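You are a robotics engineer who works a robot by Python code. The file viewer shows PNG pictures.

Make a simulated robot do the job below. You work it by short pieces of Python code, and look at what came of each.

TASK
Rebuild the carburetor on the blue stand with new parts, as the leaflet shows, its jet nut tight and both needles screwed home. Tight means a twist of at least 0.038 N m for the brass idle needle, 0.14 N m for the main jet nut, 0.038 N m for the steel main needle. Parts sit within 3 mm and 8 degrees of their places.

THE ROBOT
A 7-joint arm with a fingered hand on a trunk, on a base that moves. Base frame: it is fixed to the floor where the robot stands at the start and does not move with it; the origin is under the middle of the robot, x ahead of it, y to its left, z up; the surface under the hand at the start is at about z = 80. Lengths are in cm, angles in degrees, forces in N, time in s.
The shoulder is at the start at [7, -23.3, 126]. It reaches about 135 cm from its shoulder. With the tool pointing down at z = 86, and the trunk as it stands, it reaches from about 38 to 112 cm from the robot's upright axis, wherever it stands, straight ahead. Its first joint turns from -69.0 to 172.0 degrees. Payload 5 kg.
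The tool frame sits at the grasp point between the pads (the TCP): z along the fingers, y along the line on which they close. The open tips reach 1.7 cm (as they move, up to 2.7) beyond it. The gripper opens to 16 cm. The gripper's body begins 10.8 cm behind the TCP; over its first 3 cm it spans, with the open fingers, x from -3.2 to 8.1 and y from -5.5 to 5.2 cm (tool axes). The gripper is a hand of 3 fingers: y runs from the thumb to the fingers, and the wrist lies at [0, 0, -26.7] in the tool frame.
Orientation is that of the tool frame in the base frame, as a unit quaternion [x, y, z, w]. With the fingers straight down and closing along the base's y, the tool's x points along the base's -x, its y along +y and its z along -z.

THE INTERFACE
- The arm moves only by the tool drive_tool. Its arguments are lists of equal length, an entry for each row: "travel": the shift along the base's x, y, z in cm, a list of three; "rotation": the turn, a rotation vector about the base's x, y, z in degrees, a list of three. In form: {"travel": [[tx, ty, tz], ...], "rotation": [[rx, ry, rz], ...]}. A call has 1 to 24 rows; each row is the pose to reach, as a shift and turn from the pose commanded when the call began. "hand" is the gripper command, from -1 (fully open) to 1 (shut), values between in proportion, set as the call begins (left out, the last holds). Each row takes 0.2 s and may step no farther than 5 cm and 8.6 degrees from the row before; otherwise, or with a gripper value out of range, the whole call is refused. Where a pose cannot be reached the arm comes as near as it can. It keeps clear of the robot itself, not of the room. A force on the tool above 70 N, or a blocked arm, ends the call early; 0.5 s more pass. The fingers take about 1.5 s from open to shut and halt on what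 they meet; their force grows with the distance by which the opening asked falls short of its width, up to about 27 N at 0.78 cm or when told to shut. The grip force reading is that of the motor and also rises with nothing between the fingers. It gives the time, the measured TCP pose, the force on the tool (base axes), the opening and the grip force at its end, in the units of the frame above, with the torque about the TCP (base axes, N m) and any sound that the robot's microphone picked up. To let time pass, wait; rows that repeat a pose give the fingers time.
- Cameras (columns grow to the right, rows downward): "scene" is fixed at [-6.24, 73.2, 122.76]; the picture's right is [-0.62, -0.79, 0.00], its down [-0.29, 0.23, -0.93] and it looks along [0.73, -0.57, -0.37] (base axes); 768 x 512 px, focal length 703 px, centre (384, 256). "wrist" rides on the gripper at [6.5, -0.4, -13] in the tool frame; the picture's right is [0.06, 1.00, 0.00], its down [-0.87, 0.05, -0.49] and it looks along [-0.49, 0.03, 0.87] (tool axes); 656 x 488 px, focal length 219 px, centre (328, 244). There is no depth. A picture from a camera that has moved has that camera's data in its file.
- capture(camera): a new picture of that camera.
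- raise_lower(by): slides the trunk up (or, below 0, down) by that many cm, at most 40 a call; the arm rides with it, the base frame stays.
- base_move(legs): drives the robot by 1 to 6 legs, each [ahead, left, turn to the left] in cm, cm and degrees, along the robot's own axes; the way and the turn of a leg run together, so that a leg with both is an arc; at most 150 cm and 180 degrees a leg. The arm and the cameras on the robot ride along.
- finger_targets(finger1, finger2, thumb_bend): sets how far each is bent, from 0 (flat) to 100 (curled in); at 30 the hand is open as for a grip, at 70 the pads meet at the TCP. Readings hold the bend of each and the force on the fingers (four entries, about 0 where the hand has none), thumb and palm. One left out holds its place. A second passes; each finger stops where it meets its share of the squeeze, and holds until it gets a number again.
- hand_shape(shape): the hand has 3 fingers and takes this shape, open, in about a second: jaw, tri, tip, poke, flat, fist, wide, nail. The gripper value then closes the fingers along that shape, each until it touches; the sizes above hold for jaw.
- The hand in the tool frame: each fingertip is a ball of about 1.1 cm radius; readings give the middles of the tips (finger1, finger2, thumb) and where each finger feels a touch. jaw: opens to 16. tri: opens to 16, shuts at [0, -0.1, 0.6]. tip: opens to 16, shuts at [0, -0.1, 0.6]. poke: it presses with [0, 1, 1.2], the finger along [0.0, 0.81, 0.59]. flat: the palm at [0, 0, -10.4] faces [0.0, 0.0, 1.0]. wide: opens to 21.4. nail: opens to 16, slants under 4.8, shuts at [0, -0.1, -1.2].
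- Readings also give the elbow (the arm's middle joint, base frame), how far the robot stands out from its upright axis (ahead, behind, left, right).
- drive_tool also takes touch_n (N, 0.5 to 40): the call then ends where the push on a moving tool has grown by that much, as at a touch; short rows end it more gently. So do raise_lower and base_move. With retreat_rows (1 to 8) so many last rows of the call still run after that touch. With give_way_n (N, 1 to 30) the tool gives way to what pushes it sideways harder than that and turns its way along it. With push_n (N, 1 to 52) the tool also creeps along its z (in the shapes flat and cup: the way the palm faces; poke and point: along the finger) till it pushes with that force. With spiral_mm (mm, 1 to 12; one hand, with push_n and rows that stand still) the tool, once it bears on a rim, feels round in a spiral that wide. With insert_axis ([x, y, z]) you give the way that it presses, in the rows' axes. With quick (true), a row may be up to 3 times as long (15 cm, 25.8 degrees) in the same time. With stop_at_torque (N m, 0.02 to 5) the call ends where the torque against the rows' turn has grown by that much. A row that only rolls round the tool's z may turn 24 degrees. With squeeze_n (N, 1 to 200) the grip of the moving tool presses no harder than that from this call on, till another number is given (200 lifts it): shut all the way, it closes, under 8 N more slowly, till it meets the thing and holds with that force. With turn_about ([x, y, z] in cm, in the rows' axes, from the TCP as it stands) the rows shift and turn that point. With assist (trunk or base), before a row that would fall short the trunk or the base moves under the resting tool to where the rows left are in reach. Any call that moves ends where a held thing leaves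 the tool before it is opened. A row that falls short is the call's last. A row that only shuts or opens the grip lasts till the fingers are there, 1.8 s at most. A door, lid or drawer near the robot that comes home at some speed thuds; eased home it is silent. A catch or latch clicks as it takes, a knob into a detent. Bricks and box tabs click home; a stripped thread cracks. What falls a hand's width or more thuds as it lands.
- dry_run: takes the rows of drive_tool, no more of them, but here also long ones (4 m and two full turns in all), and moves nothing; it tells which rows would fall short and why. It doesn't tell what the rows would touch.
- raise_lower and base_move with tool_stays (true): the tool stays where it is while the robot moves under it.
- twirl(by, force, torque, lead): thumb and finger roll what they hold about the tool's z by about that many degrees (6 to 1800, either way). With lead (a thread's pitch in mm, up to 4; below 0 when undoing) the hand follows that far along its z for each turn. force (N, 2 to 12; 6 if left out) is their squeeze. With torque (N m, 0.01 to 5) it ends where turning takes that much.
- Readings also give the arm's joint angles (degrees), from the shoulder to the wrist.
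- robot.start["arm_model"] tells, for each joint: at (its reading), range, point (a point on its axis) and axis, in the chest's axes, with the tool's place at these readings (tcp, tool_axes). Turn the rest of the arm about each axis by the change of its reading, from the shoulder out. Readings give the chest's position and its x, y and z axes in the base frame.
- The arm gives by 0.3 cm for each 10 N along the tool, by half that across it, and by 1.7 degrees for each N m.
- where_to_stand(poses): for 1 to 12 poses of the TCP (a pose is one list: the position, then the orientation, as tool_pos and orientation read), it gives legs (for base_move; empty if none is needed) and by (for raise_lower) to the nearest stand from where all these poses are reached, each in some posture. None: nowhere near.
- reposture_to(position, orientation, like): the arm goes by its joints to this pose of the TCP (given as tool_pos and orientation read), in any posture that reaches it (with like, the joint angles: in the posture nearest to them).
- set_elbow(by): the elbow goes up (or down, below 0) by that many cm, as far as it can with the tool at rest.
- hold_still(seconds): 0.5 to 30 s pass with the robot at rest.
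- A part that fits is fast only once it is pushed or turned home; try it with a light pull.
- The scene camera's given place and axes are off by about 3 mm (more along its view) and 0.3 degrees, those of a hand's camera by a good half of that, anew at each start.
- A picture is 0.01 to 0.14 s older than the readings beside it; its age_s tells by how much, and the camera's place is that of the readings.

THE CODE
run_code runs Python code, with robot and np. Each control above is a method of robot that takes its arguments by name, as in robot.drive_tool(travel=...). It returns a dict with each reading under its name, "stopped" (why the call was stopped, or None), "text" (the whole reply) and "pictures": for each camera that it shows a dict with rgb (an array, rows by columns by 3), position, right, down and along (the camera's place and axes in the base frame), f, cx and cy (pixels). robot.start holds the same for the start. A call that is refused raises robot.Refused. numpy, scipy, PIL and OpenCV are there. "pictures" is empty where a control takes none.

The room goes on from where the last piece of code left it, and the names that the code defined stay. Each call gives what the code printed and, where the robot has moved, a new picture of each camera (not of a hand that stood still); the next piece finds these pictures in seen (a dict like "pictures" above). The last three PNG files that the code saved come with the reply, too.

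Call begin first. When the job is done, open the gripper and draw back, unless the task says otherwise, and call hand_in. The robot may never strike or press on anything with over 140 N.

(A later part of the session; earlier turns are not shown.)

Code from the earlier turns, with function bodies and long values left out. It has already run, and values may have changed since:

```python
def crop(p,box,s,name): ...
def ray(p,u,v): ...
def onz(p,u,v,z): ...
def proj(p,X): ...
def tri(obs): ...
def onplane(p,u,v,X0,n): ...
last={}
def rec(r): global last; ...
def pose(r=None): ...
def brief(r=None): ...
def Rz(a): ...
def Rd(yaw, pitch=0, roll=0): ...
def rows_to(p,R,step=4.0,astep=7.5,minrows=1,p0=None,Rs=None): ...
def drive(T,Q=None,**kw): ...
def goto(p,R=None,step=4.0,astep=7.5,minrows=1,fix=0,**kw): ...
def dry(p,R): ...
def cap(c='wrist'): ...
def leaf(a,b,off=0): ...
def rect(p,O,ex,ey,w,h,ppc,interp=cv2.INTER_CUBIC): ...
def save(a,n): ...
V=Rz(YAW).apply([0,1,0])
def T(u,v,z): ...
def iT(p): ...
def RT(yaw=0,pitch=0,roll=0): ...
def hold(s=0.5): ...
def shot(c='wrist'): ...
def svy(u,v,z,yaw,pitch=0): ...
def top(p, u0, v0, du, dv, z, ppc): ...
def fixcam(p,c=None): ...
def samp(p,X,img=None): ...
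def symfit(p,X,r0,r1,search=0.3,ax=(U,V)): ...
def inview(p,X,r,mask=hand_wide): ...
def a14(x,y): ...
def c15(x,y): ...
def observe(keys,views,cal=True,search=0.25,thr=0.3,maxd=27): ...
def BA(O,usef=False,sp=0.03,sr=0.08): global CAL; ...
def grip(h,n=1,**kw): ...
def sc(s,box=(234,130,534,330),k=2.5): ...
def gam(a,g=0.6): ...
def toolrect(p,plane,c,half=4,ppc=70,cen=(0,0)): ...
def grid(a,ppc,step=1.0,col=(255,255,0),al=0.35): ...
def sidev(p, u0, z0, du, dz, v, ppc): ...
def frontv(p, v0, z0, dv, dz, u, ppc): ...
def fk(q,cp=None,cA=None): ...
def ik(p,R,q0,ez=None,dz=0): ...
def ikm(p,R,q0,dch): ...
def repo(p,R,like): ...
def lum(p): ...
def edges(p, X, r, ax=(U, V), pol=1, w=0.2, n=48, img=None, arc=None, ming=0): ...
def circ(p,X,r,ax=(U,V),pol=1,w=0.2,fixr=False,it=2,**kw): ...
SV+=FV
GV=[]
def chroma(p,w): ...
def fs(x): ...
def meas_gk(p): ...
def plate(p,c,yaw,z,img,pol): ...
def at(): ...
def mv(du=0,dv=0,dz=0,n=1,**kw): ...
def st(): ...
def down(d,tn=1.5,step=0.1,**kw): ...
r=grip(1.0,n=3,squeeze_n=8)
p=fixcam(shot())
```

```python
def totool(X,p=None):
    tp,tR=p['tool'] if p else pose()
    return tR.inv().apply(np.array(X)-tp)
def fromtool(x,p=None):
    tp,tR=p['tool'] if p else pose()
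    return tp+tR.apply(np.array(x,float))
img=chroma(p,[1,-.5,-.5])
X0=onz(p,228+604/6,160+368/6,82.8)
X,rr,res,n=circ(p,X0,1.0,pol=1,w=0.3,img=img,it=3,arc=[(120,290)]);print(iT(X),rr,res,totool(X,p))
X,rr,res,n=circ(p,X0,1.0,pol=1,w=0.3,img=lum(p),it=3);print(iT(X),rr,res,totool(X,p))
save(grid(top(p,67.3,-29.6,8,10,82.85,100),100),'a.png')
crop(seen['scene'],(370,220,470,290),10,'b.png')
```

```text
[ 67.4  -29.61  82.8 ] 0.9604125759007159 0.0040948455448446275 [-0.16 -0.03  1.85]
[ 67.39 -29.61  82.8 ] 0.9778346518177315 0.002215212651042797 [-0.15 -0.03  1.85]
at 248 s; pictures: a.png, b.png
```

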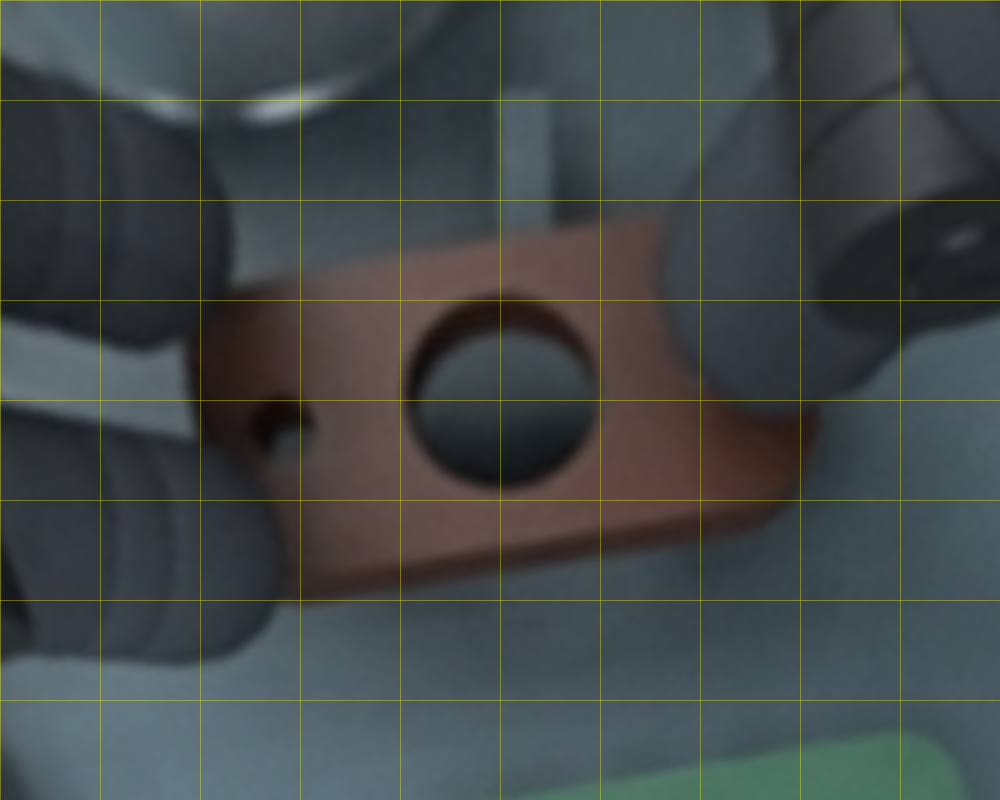

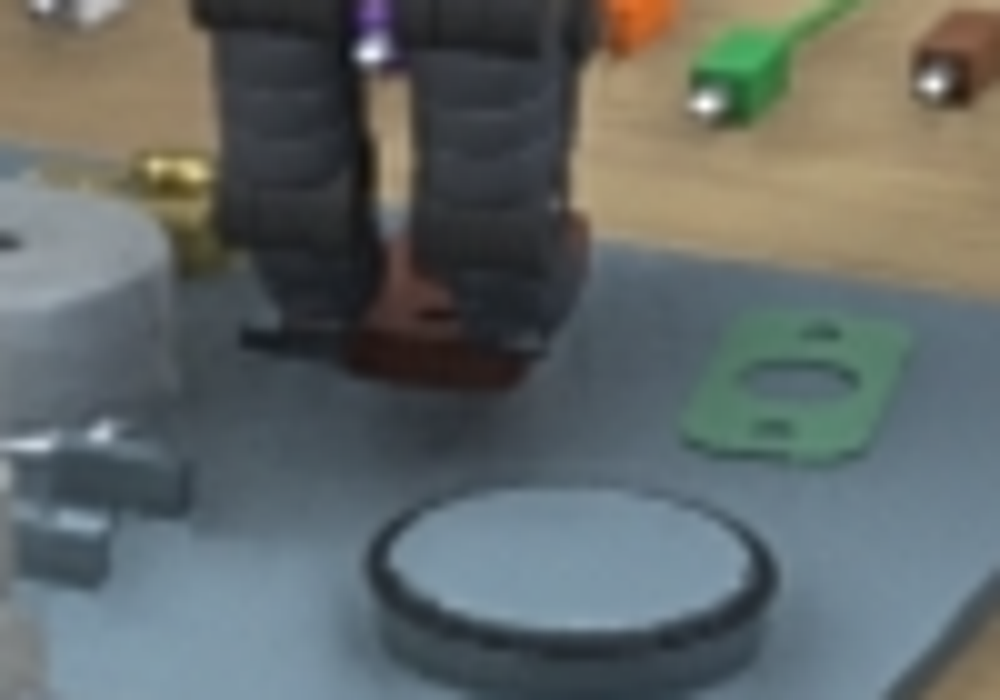

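```python
def multi(views,X0,r,pol=1,w=0.3,imgf=None,it=3,verbose=False,**kw):
    X=np.array(X0,float)
    for k in range(it):
        obs=[];rs=[]
        for p in views:
            p=fixcam(p)
            Xi,rr,res,n=circ(p,X,r,pol=pol,w=w,img=None if imgf is None else imgf(p),**kw)
            if res<0.05: obs.append((p,*proj(p,Xi)));rs.append(rr)
        X,resid=tri(obs);r=np.median(rs)
    print(iT(X),'r',round(r,3),'n',len(obs),'res px',np.abs(resid).max())
    return X,r
bv=[SV[i] for i in (21,22,23,24,25)]+[p]
XBOWL,_=multi(bv,T(73.9,-26.45,83.6),0.4,w=0.35)
save(np.hstack([grid(top(fixcam(q),74,-26.5,8,8,XBOWL[2],60),60) for q in (SV[24],SV[23],p)]),'a.png')
```

```text
[ 73.94 -26.47  83.52] r 0.388 n 6 res px 0.7
at 248 s; pictures: a.png
```

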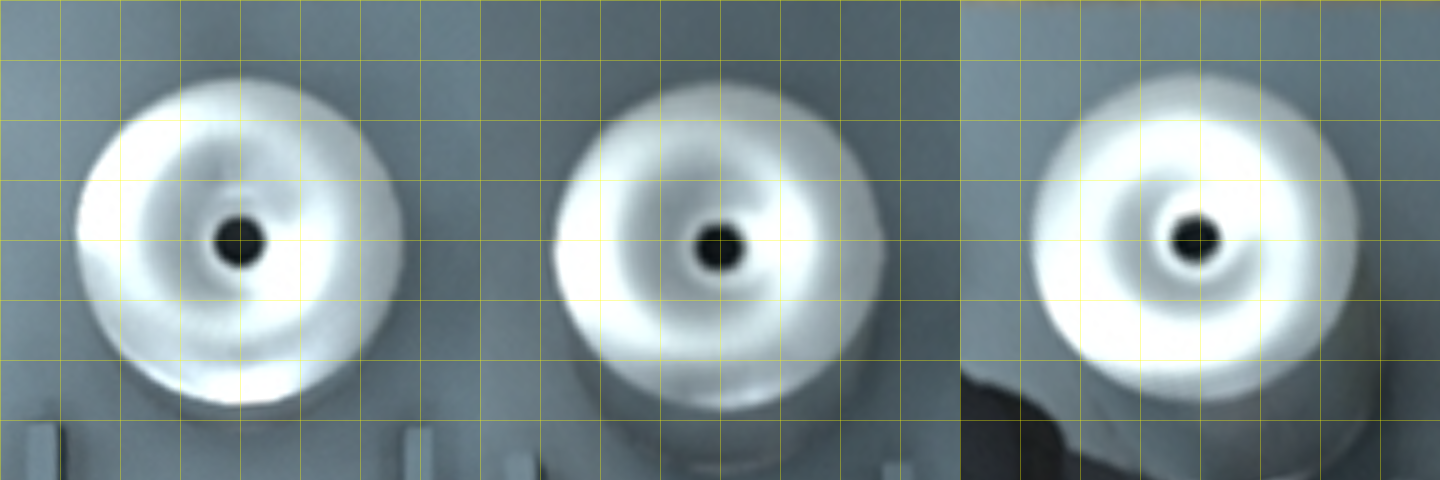

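```python
mv(dz=2.8,n=4)
goto(T(73.8,-26.47,87.5),RT(0),step=1.0,astep=3);st()
r=down(1.8,tn=1.5);print(r['stopped']);st()
```

```text
at [ 73.65 -26.39  87.55] F [-0.04  0.36 -0.6 ] T [-0.01  0.   -0.01] gap 3.53 ff [3.4, 4.3, 0.0, 0.0, 7.8, 0.0] tips [[1.46, 3.04, 0.71], [-1.48, 3.12, 0.71], [0.03, -2.92, 0.56]] {'touch': [[1.31, 2.98, 1.92], [-1.13, 2.98, 1.9], [-0.34, -3.26, 1.96]]}
stopped in row 17: the force on the tool changed by as much as was asked; the commanded pose now lies on the row's line, as far along as the tool got
at [ 73.86 -26.39  86.08] F [ 0.89 -0.45 -0.5 ] T [ 0.01  0.03 -0.01] gap 3.53 ff [3.6, 4.5, 0.0, 0.0, 7.8, 0.1] tips [[1.46, 3.04, 0.71], [-1.48, 3.12, 0.71], [0.03, -2.92, 0.56]] {'touch': [[1.25, 2.98, 1.93], [-1.08, 2.97, 1.93], [-0.38, -3.16, 1.94]]}
at 255 s; pictures: scene, wrist
```

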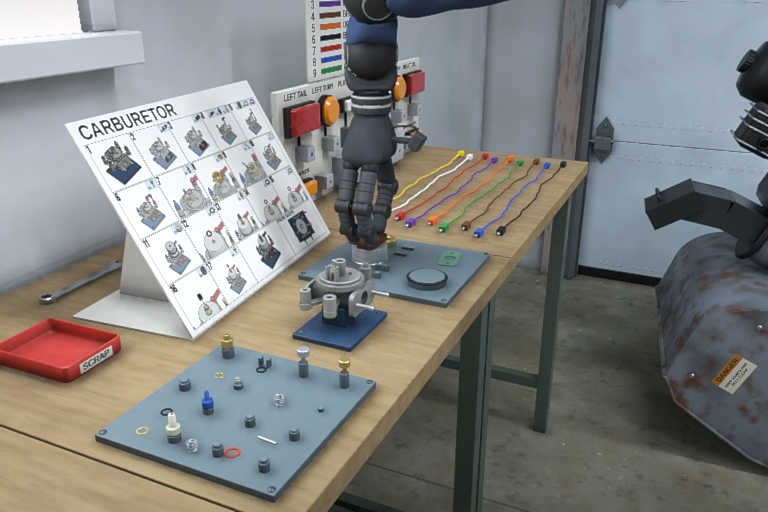

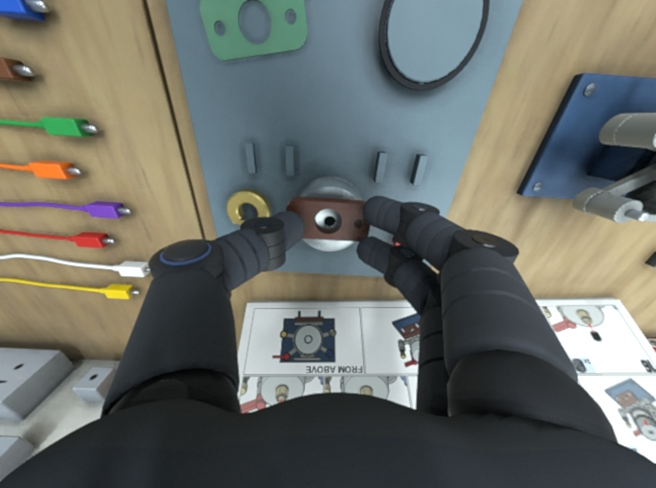

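```python
grip(0.3,n=2);mv(dz=1,n=2);mv(dz=5)
goto(T(64,-31,92),RT(100))
rec(robot.hand_shape(shape='nail'));grip(0.56);st()
goto(T(62.26,-31.8,83),RT(100));p=fixcam(shot());st()
print(plate(p,(62.26,-31.8),10,80.9,chroma(p,[-.5,1,-.5]),1))
```

```text
at [ 63.87 -30.97  91.89] F [0.03 0.12 0.03] T [-0.06 -0.    0.  ] gap 3.57 ff [0.0, 0.0, 0.0, 0.0, 0.0, 0.0] tips [[1.53, 2.78, -1.21], [-1.49, 2.8, -1.21], [0.05, -3.03, -1.26]] 
at [ 62.4  -31.86  83.01] F [-0.18 -0.21  0.29] T [-0.03 -0.01  0.  ] gap 3.56 ff [0.1, 0.1, 0.1, 0.0, 0.0, 0.0] tips [[1.53, 2.78, -1.21], [-1.49, 2.8, -1.21], [0.05, -3.03, -1.26]] 
(array([ 62.3 , -31.66,  80.9 ]), array([ 62.29, -31.65,  80.9 ]), np.float64(4.448876517967003), np.float64(9.754364996060637))
at 267 s; pictures: scene, wrist
```

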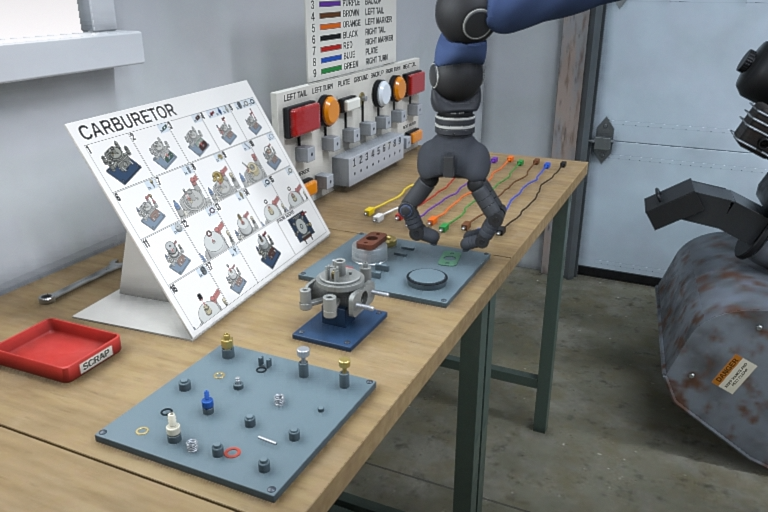

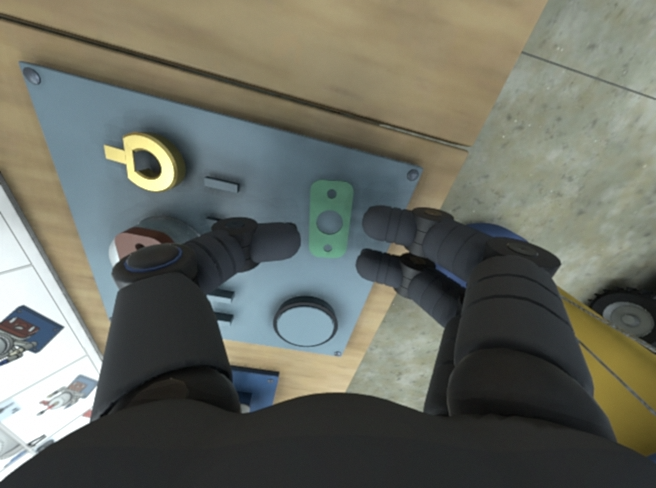

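```python
mv(du=-0.08,dv=0.15,dz=-1.7,n=2);st()
r=drive([[0,0,0]]*4,push_n=3);print(r['stopped']);st()
r=drive([[0,0,0]]*4,hand=1.0,squeeze_n=5,push_n=3);print(r['stopped']);st();print(last['gripper_force'])
hold();st()
p=fixcam(shot());crop(p,(228,150,428,300),6,'a.png')
```

```text
at [ 62.3  -31.64  81.22] F [-0.58 -0.04 -0.3 ] T [-0.02  0.03  0.  ] gap 3.56 ff [0.0, 0.0, 0.0, 0.1, 0.1, 0.1] tips [[1.53, 2.78, -1.21], [-1.49, 2.8, -1.21], [0.05, -3.03, -1.26]] 
None
at [ 62.38 -31.76  80.86] F [-0.01  0.17  0.01] T [-0.01 -0.   -0.03] gap 3.56 ff [0.0, 0.1, 0.0, 0.0, 0.0, 0.1] tips [[1.53, 2.78, -1.21], [-1.49, 2.8, -1.21], [0.05, -3.03, -1.26]] 
None
at [ 62.31 -31.77  80.73] F [0.74 0.24 2.48] T [-0.02  0.03 -0.01] gap 1.42 ff [0.0, 4.4, 0.0, 0.0, 4.9, 0.0] tips [[1.45, 0.78, -1.28], [-1.52, 2.11, -1.2], [0.02, -2.3, -1.28]] {'touch': [None, [-1.17, 1.53, -0.24], [-0.58, -1.56, -0.23]]}
4.8
at [ 62.31 -31.77  80.73] F [0.96 0.42 1.98] T [ 0.03  0.05 -0.01] gap 1.38 ff [0.0, 4.3, 0.0, 0.0, 5.0, 0.1] tips [[1.45, 0.78, -1.28], [-1.52, 2.11, -1.2], [0.02, -2.3, -1.28]] {'touch': [None, [-1.21, 1.46, -0.27], [-0.57, -1.64, -0.19]]}
at 272 s; pictures: scene, wrist, a.png
```

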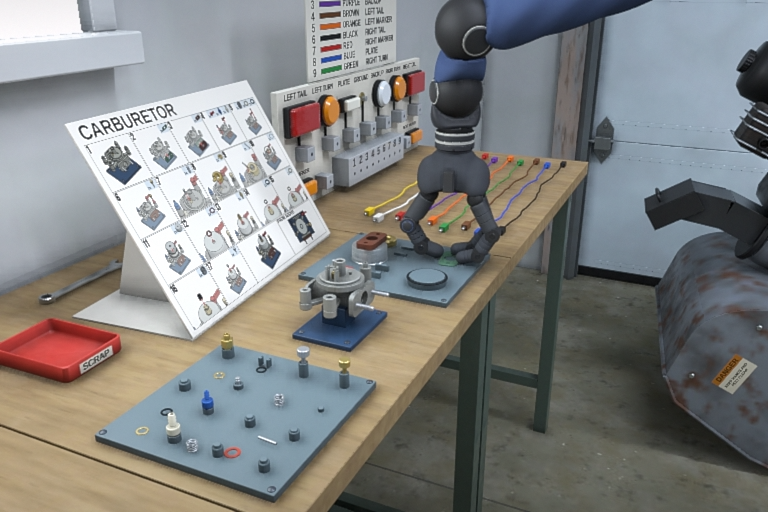

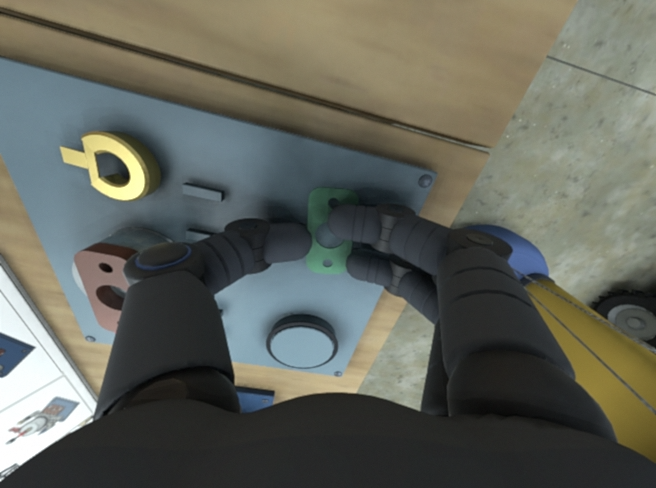

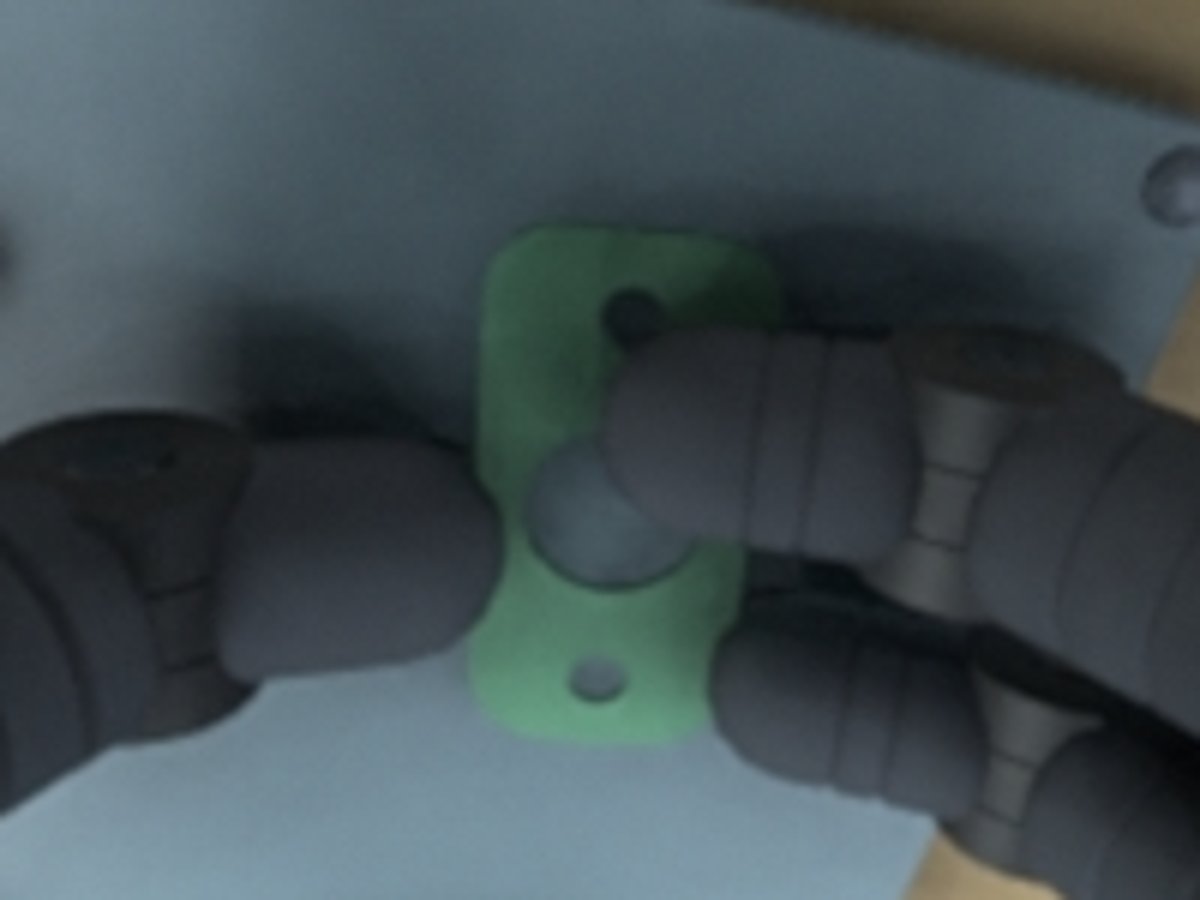

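```python
mv(dz=0.8,n=2);st();mv(dz=1.2,n=2);st()
p=fixcam(shot());crop(p,(228,150,428,300),6,'a.png')
crop(cap('scene'),(400,210,500,290),10,'b.png')
```

```text
at [ 62.23 -31.64  81.52] F [ 0.27 -0.14 -0.4 ] T [-0.01 -0.02 -0.01] gap 1.22 ff [0.0, 4.3, 0.0, 0.0, 4.3, 0.1] tips [[1.45, 0.78, -1.28], [-1.54, 2.04, -1.11], [0.02, -2.3, -1.28]] {'touch': [None, [-1.09, 1.46, -0.06], [-0.64, -1.55, -0.12]]}
at [ 62.25 -31.77  82.7 ] F [-0.14 -0.49  0.1 ] T [ 0.   -0.01 -0.02] gap 1.22 ff [0.0, 4.3, 0.1, 0.1, 4.3, 0.0] tips [[1.45, 0.78, -1.28], [-1.54, 2.04, -1.11], [0.02, -2.3, -1.28]] {'touch': [None, [-1.09, 1.48, -0.14], [-0.73, -1.51, -0.16]]}
at 275 s; pictures: scene, wrist, a.png, b.png
```

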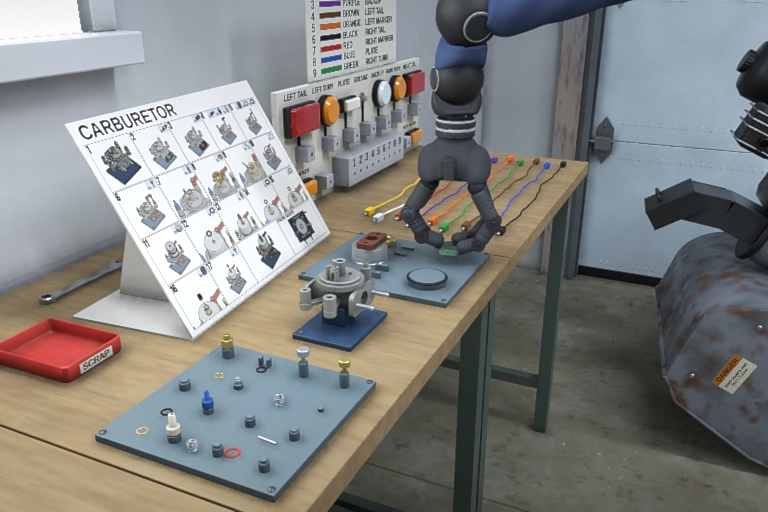

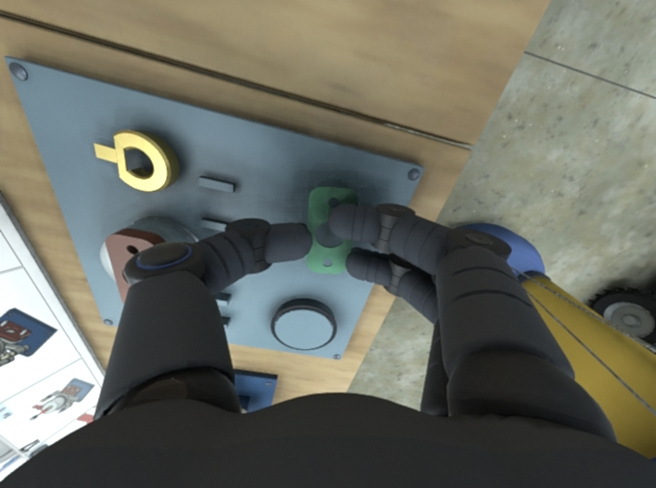

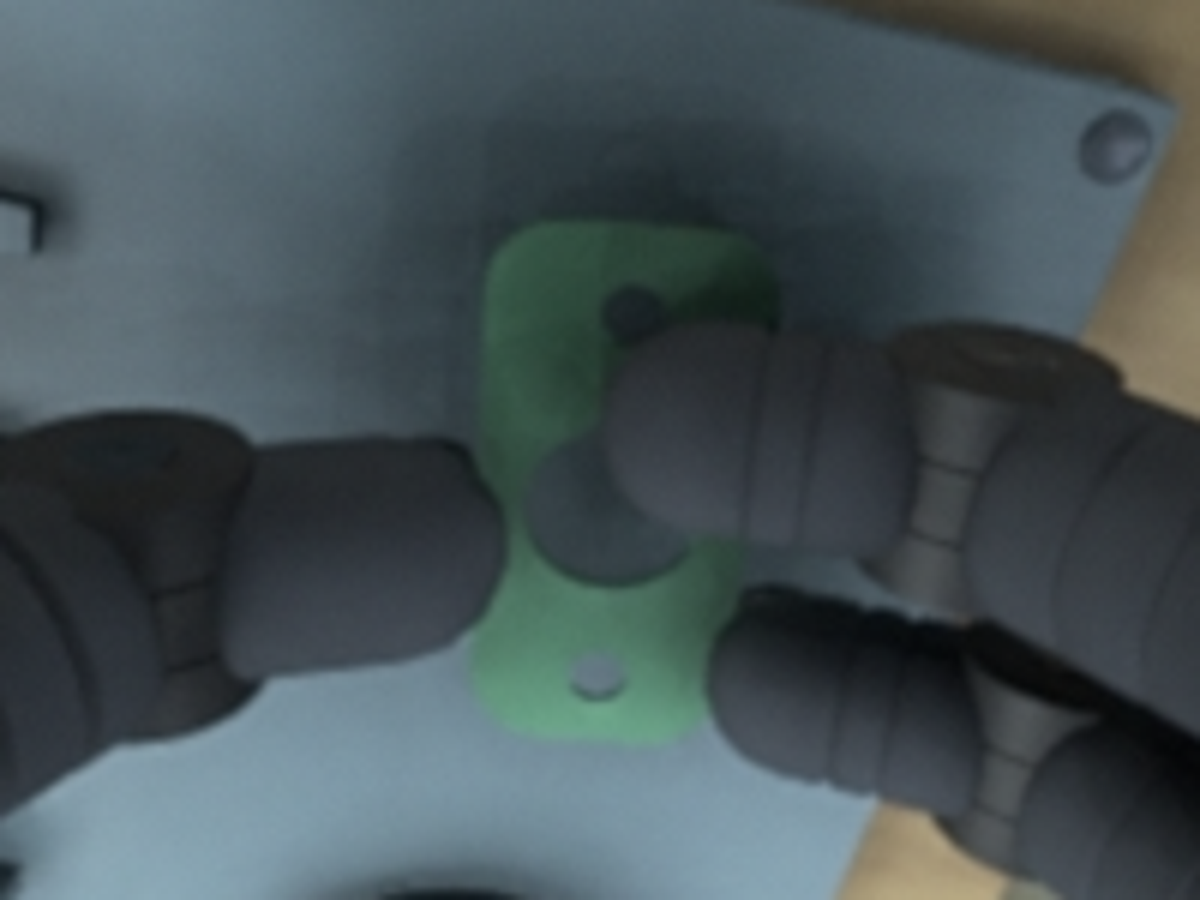

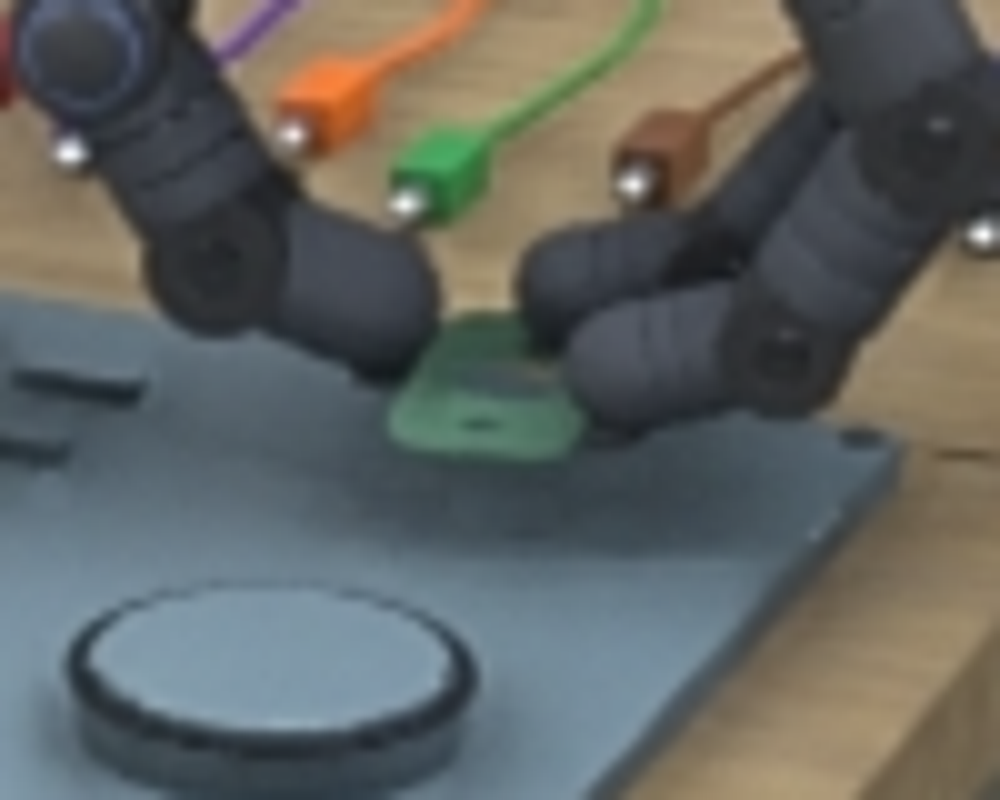

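```python
mv(dz=4,n=4)
goto(T(69.8,-20.9,86.7),RT(86),step=1.5,astep=3);goto(T(69.8,-20.9,83.0),RT(86),step=1);st()
r=down(1.6,tn=1.2);print(r['stopped']);st()
```

```text
at [ 69.66 -21.05  83.04] F [-0.27  0.36 -0.7 ] T [-0.02  0.03  0.04] gap 1.22 ff [0.0, 4.3, 0.1, 0.0, 4.4, 0.0] tips [[1.45, 0.78, -1.28], [-1.54, 2.04, -1.11], [0.02, -2.3, -1.28]] {'touch': [None, [-0.98, 1.48, -0.17], [-0.73, -1.49, -0.08]]}
stopped in row 14: the force on the tool changed by as much as was asked; the commanded pose now lies on the row's line, as far along as the tool got
at [ 69.81 -21.08  81.92] F [ 0.49 -0.36  0.2 ] T [-0.02  0.02  0.  ] gap 1.22 ff [0.1, 4.4, 0.0, 0.0, 4.3, 0.1] tips [[1.45, 0.78, -1.28], [-1.54, 2.04, -1.11], [0.02, -2.3, -1.28]] {'touch': [None, [-0.91, 1.54, -0.08], [-0.7, -1.43, -0.18]]}
at 283 s; pictures: scene, wrist
```

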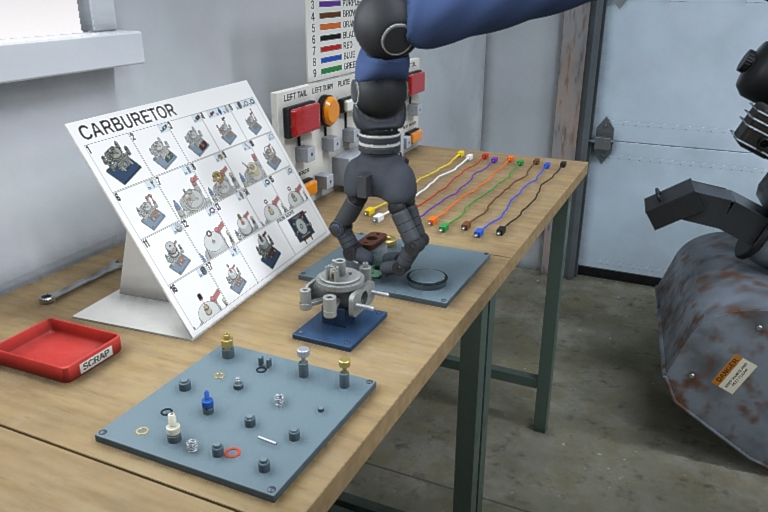

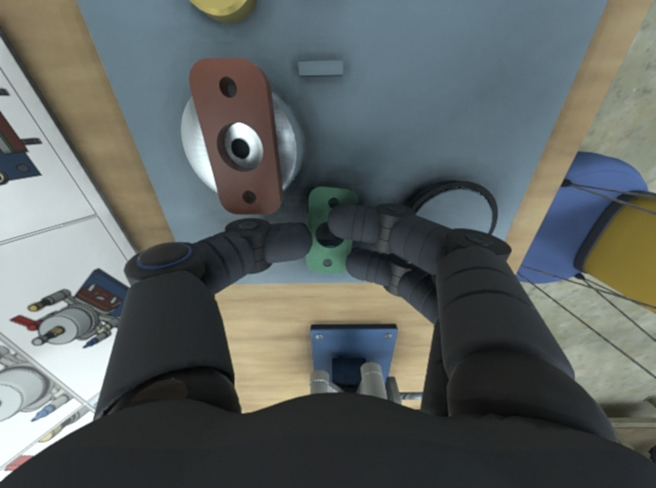

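```python
grip(0.62,n=2);st();mv(dz=1,n=2);mv(dz=5)
p1=fixcam(shot())
goto(T(69.8,-21,88),RT(-4));grip(0.15);p2=fixcam(shot());st()
for p in (p1,p2): print(plate(p,(69.8,-21.05),-4,82.1,chroma(p,[-.5,1,-.5]),1))
save(grid(top(p2,71,-23,12,16,82.1,70),70),'a.png')
```

```text
at [ 69.81 -21.08  81.92] F [-0.16  0.21  0.01] T [ 0.   -0.01 -0.03] gap 3.03 ff [0.0, 0.0, 0.0, 0.0, 0.0, 0.0] tips [[1.47, 2.53, -1.17], [-1.57, 2.61, -1.13], [-0.06, -2.82, -1.3]] 
at [ 69.76 -21.17  88.11] F [ 0.2  -0.09  0.  ] T [ 0.03  0.02 -0.02] gap 6.82 ff [0.0, 0.0, 0.1, 0.1, 0.1, 0.1] tips [[1.51, 4.55, 0.34], [-1.43, 4.51, 0.29], [-0.03, -4.61, 0.23]] 
(array([ 69.79, -21.18,  82.1 ]), array([ 69.79, -21.18,  82.1 ]), np.float64(4.367830465374997), np.float64(-6.097313947951454))
(array([ 69.83, -21.06,  82.1 ]), array([ 69.83, -21.03,  82.1 ]), np.float64(4.365968866112914), np.float64(-5.820956692020959))
at 291 s; pictures: scene, wrist, a.png
```

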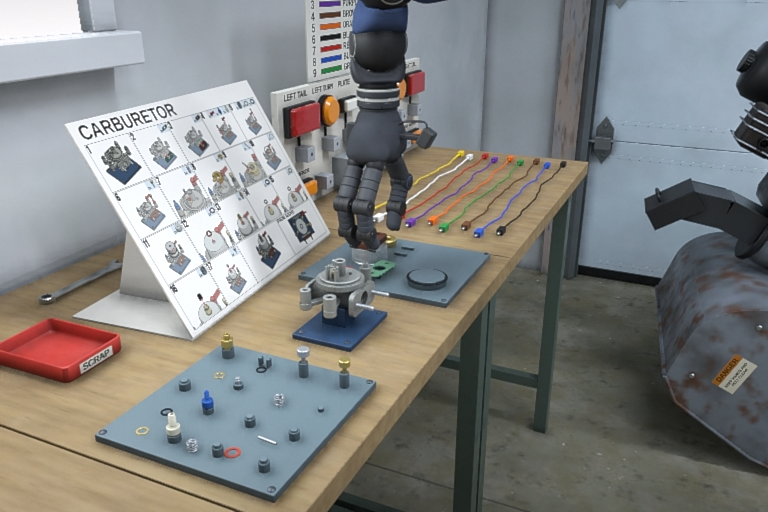

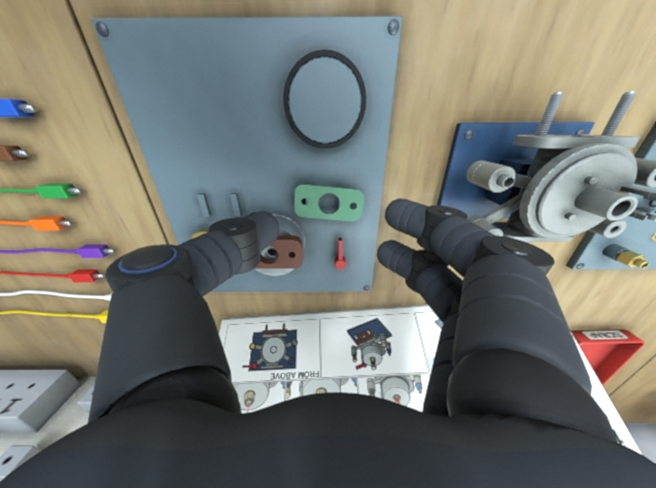

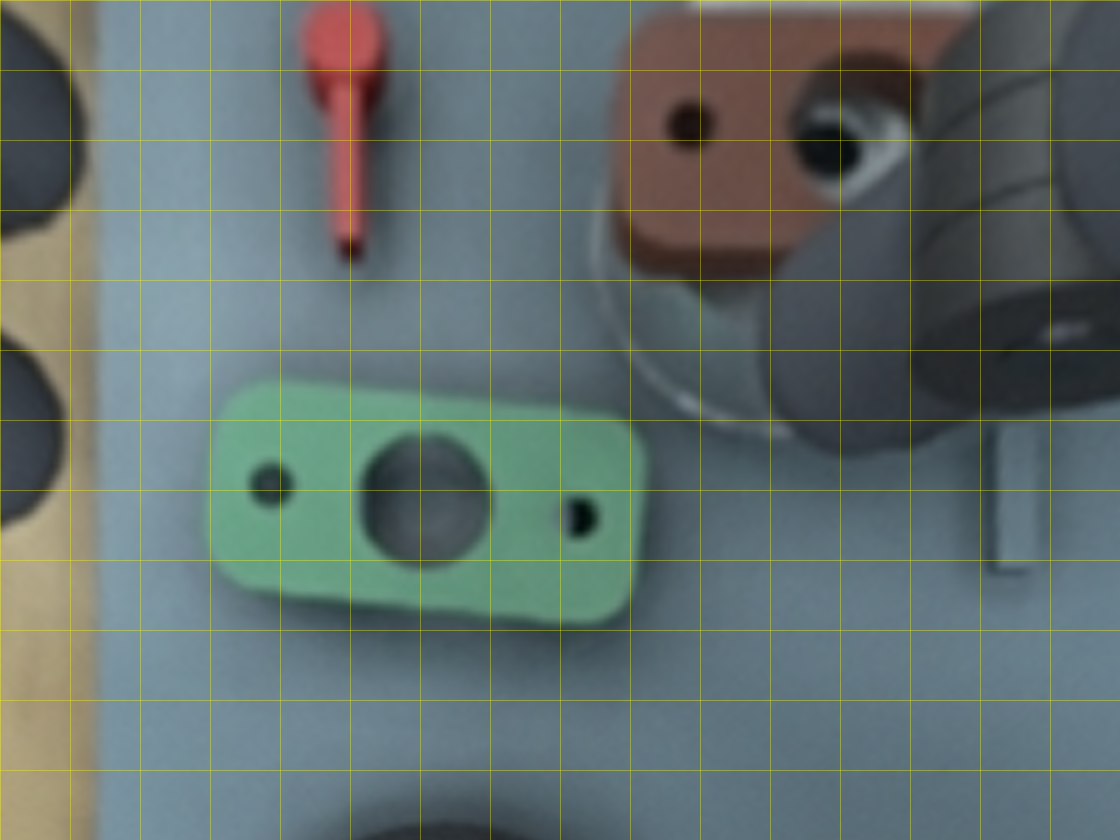

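```python
rec(robot.hand_shape(shape='tip'));grip(0.12)
Rg=RT(-6,0,0)
goto(T(69.8,-21.2,84.2),Rg);p=fixcam(shot());c=plate(p,(69.8,-21.1),-6,81.97,chroma(p,[-.5,1,-.5]),1);print(c,totool(T(*c[0]),p));st()
d=c[0]-at();mv(d[0],d[1]-0.1,-1.0)
r=down(0.8,tn=1.2,step=0.07);print(r['stopped']);st()
r=grip(1.0,n=3,squeeze_n=7);hold(1.0);st();print(last['gripper_force'])
```

```text
(array([ 69.8 , -21.05,  81.97]), array([ 69.82, -21.03,  81.97]), np.float64(4.41926239455009), np.float64(-6.01225056644578)) [ 0.22 -0.04  2.02]
at [ 70.04 -21.03  83.99] F [-0.24 -0.12  0.13] T [-0.01 -0.03 -0.02] gap 7.04 ff [0.0, 0.1, 0.0, 0.0, 0.1, 0.1] tips [[1.54, 4.59, 0.65], [-1.55, 4.52, 0.64], [-0.03, -4.65, 0.45]] 
stopped in row 7: the force on the tool changed by as much as was asked; the commanded pose now lies on the row's line, as far along as the tool got
at [ 69.64 -21.22  82.82] F [-0.72 -0.31  0.9 ] T [ 0.09 -0.02  0.03] gap 7.05 ff [0.0, 1.0, 0.1, 0.0, 0.1, 0.0] tips [[1.54, 4.59, 0.65], [-1.55, 4.52, 0.64], [-0.03, -4.65, 0.45]] {'touch': [None, [-1.75, 4.56, 1.93], None]}
at [ 69.54 -21.17  82.87] F [ 0.14 -0.04  0.33] T [ 0.02 -0.01 -0.01] gap 5.73 ff [3.0, 2.9, 0.1, 0.0, 5.7, 0.1] tips [[1.53, 3.98, 0.61], [-1.44, 4.04, 0.54], [0.0, -3.99, 0.5]] {'touch': [[1.45, 3.09, 0.86], [-1.51, 3.11, 0.67], [0.02, -3.17, 0.8]]}
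6.5
at 301 s; pictures: scene, wrist
```

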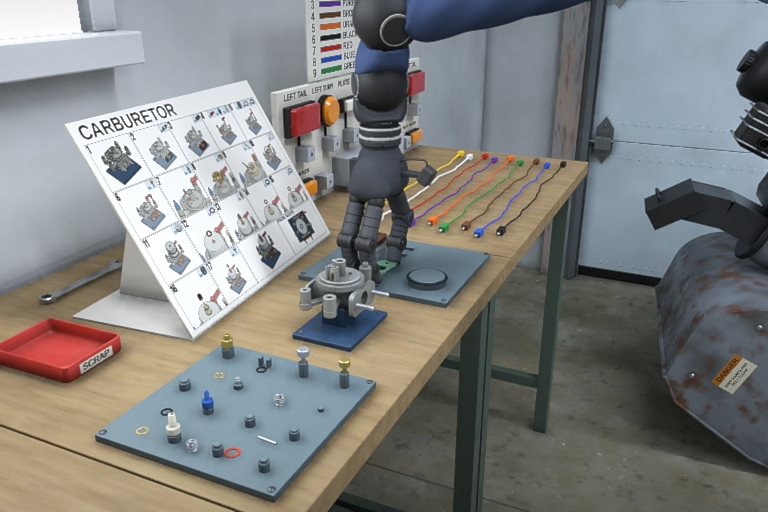

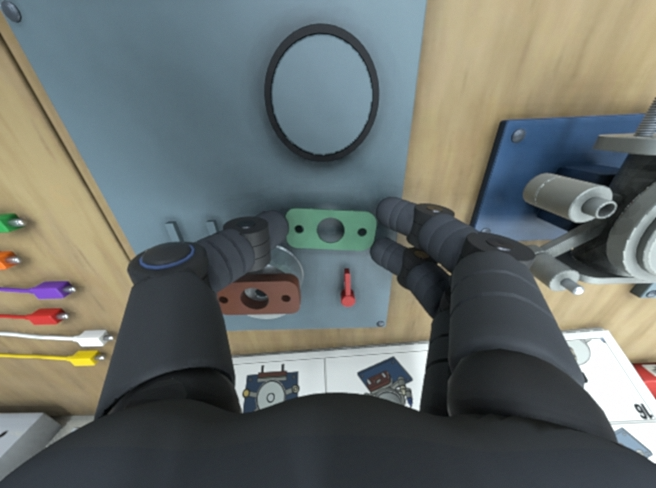

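```python
mv(dz=0.6,n=3);st()
for i in range(3):
    hold(2);st()
p=fixcam(shot())
def plate_tool(p,z,img,pol,c=(0,0)):
    tp,tR=p['tool'];M=tR.as_matrix();out=[]
    for k,r in ((0,1.0),(2.2,.33),(-2.2,.33)):
        X,rr,res,n=circ(p,fromtool([c[0],c[1]+k,z],p),r,(M[:,0],M[:,1]),pol=pol,w=0.3,img=img,it=3);out.append(np.r_[totool(X,p),rr,res])
    return np.array(out)
o=plate_tool(p,0.8,chroma(p,[-.5,1,-.5]),1);print(o.round(3).tolist(),np.linalg.norm(o[1,:2]-o[2,:2]))
```

```text
at [ 69.56 -21.06  83.32] F [ 0.35 -0.63  0.7 ] T [ 0.01 -0.    0.  ] gap 4.59 ff [1.9, 1.4, 0.1, 0.0, 3.5, 0.1] tips [[1.52, 3.28, 0.62], [-1.49, 3.35, 0.61], [-0.03, -3.33, 0.39]] {'touch': [[1.3, 2.57, 0.56], [-1.54, 2.39, 0.68], [0.17, -3.48, 1.71]]}
at [ 69.56 -21.06  83.32] F [0.28 0.09 0.85] T [-0.01  0.03 -0.01] gap 4.47 ff [3.1, 2.9, 0.0, 0.1, 6.3, 0.1] tips [[1.52, 3.28, 0.62], [-1.54, 3.34, 0.61], [-0.03, -3.33, 0.39]] {'touch': [[1.36, 2.44, 0.62], [-1.52, 2.51, 0.65], [-0.1, -3.62, 1.83]]}
at [ 69.56 -21.06  83.32] F [0.1  0.2  0.86] T [ 0.01 -0.04  0.02] gap 4.47 ff [3.1, 2.9, 0.0, 0.0, 6.4, 0.0] tips [[1.52, 3.28, 0.62], [-1.54, 3.34, 0.61], [-0.03, -3.33, 0.39]] {'touch': [[1.31, 2.41, 0.65], [-1.5, 2.51, 0.69], [-0.08, -3.62, 1.82]]}
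at [ 69.56 -21.06  83.32] F [0.09 0.02 0.68] T [-0.02  0.01  0.03] gap 4.47 ff [3.1, 2.9, 0.1, 0.0, 6.5, 0.0] tips [[1.52, 3.28, 0.62], [-1.54, 3.34, 0.61], [-0.03, -3.33, 0.39]] {'touch': [[1.27, 2.39, 0.61], [-1.56, 2.53, 0.73], [-0.06, -3.59, 1.8]]}
[[-0.19, 0.021, 0.8, 0.906, 0.098], [-0.045, 2.602, 0.8, 0.285, 0.055], [0.166, -2.413, 0.8, 0.606, 0.066]] 5.0196608743313975
at 308 s; pictures: scene, wrist
```

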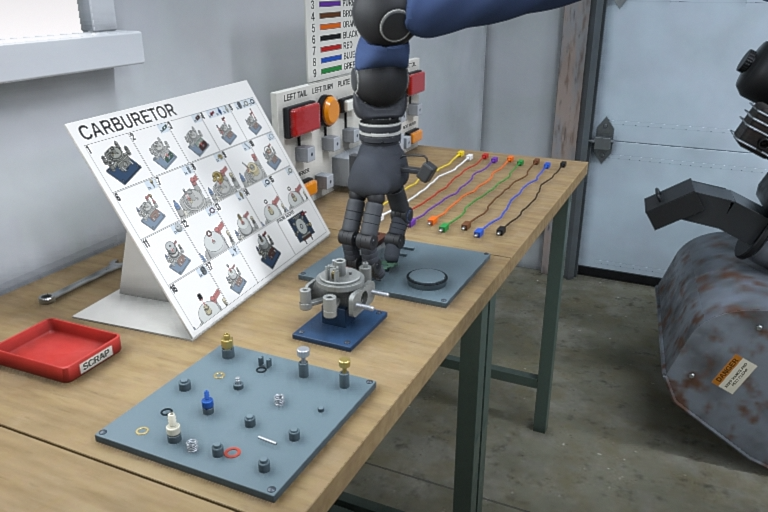

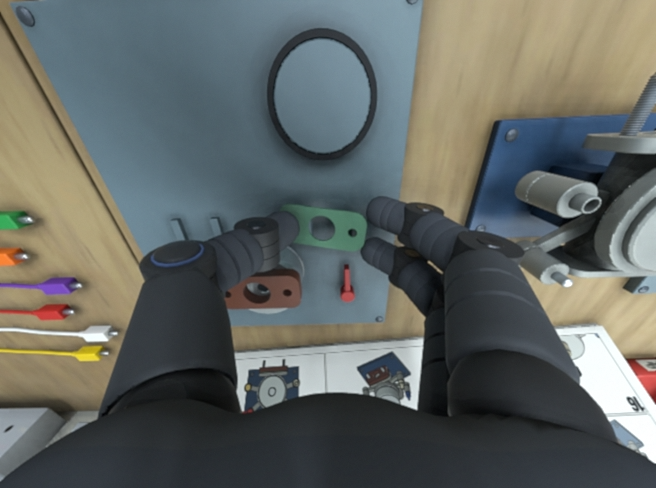

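```python
grip(0.25,n=2);st();grip(0.08,n=2);mv(dz=1.5,n=3);mv(dz=3)
rec(robot.hand_shape(shape='nail'))
for h in (0.2,0.24,0.28): r=grip(h);print(h,r['finger_gap'],r['fingertips'])
p=fixcam(shot());save(grid(top(p,71,-23,12,16,81.97,70),70),'a.png')
```

```text
at [ 69.56 -21.06  83.3 ] F [0.   0.07 0.57] T [-0.02  0.01  0.02] gap 5.95 ff [0.0, 0.0, 0.0, 0.0, 0.0, 0.0] tips [[1.44, 4.04, 0.62], [-1.41, 4.08, 0.59], [-0.04, -4.18, 0.5]] 
0.2 6.63 [[1.47, 4.02, 0.0], [-1.46, 4.0, 0.03], [-0.02, -4.29, 0.19]]
0.24 6.18 [[1.51, 3.89, -0.07], [-1.43, 3.91, -0.06], [0.02, -4.04, -0.27]]
0.28 6.03 [[1.42, 3.8, -0.31], [-1.45, 3.82, -0.25], [0.01, -3.91, -0.4]]
at 318 s; pictures: scene, wrist, a.png
```

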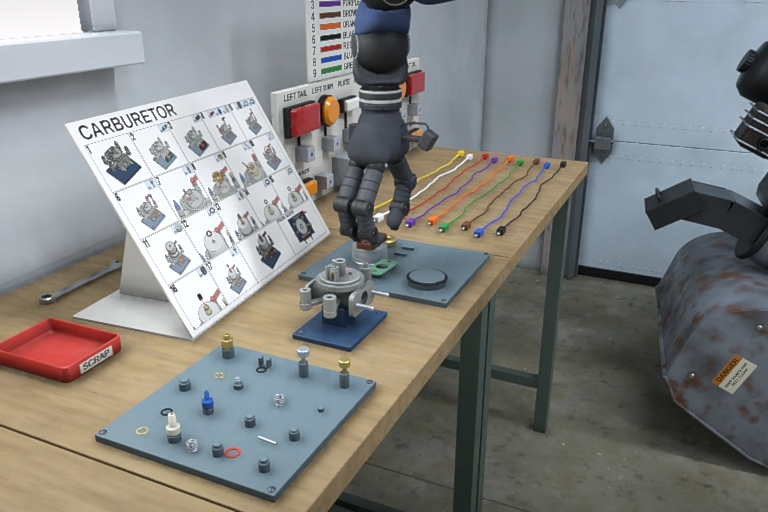

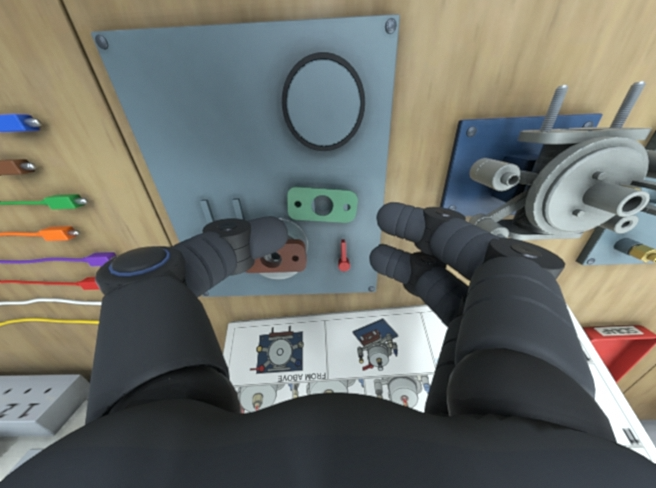

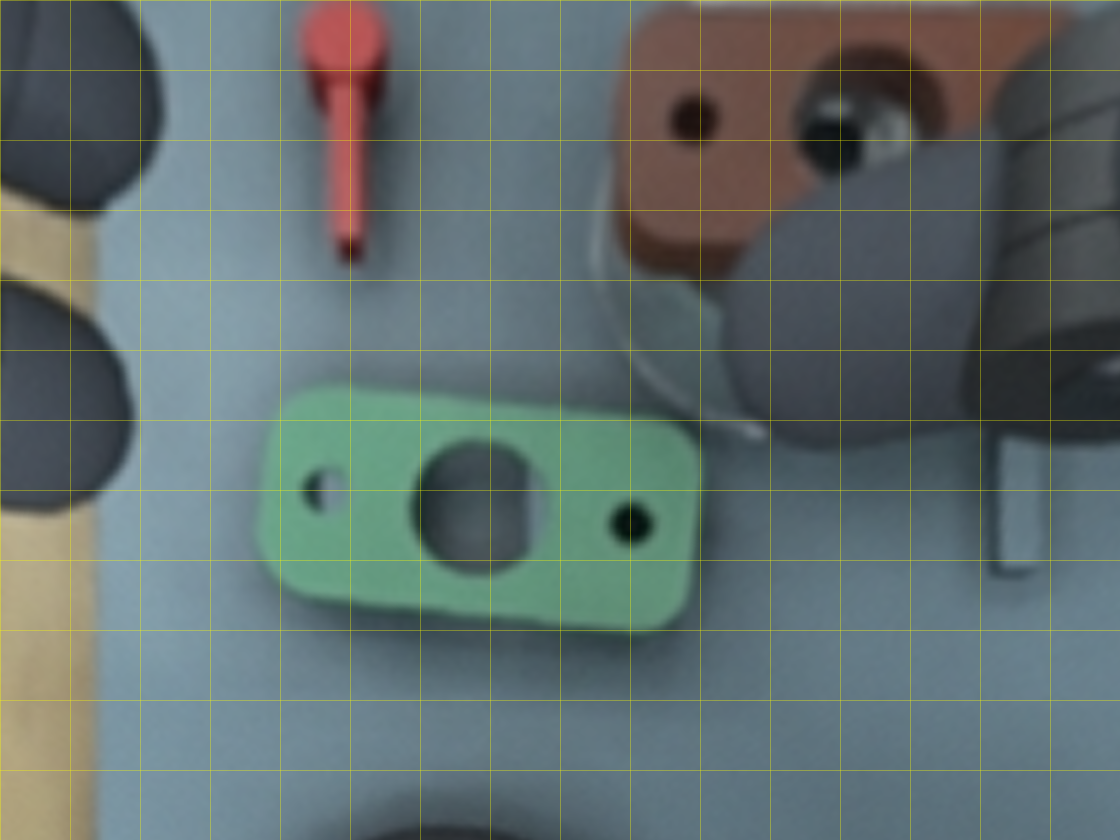

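```python
def gk_tool(z=81.97,c=(69.75,-21.83),yaw=-6):
    p=fixcam(shot());o=plate(p,c,yaw,z,chroma(p,[-.5,1,-.5]),1);t=totool(T(*o[0]),p);print('gasket',o[0],round(o[2],3),round(o[3],1),'tool',t);return o,t,p
def mvt(x=0,y=0,z=0,n=1,**kw):
    d=iT(pose()[1].apply([x,y,z]));return mv(*d,n=n,**kw)
goto(T(69.75,-21.83,83.5),RT(-6))
for i in range(4):
    o,t,p=gk_tool()
    if abs(t[0])<0.08 and abs(t[1]+0.03)<0.07: break
    mvt(t[0],t[1]+0.03,0)
r=down(1.4,tn=1.2,step=0.07);print(r['stopped']);st();o,t,p=gk_tool()
```

```text
gasket [ 69.77 -21.92  81.97] 4.391 -6.3 tool [0.05 0.07 1.53]
gasket [ 69.61 -21.83  81.97] 4.391 -6.1 tool [ 0.14 -0.1   1.51]
gasket [ 69.81 -21.86  81.97] 4.378 -6.2 tool [-0.17 -0.03  1.54]
gasket [ 69.77 -21.82  81.97] 4.383 -6.2 tool [-0.02 -0.01  1.43]
None
at [ 69.78 -21.85  82.16] F [-0.09 -0.63  0.  ] T [-0.01  0.   -0.01] gap 5.7 ff [0.2, 0.0, 0.0, 0.0, 0.0, 0.1] tips [[1.5, 3.96, -0.51], [-1.49, 4.01, -0.39], [-0.05, -4.07, -0.58]] 
gasket [ 69.89 -21.82  81.97] 4.38 -5.9 tool [-0.11  0.05  0.19]
at 327 s; pictures: scene, wrist
```

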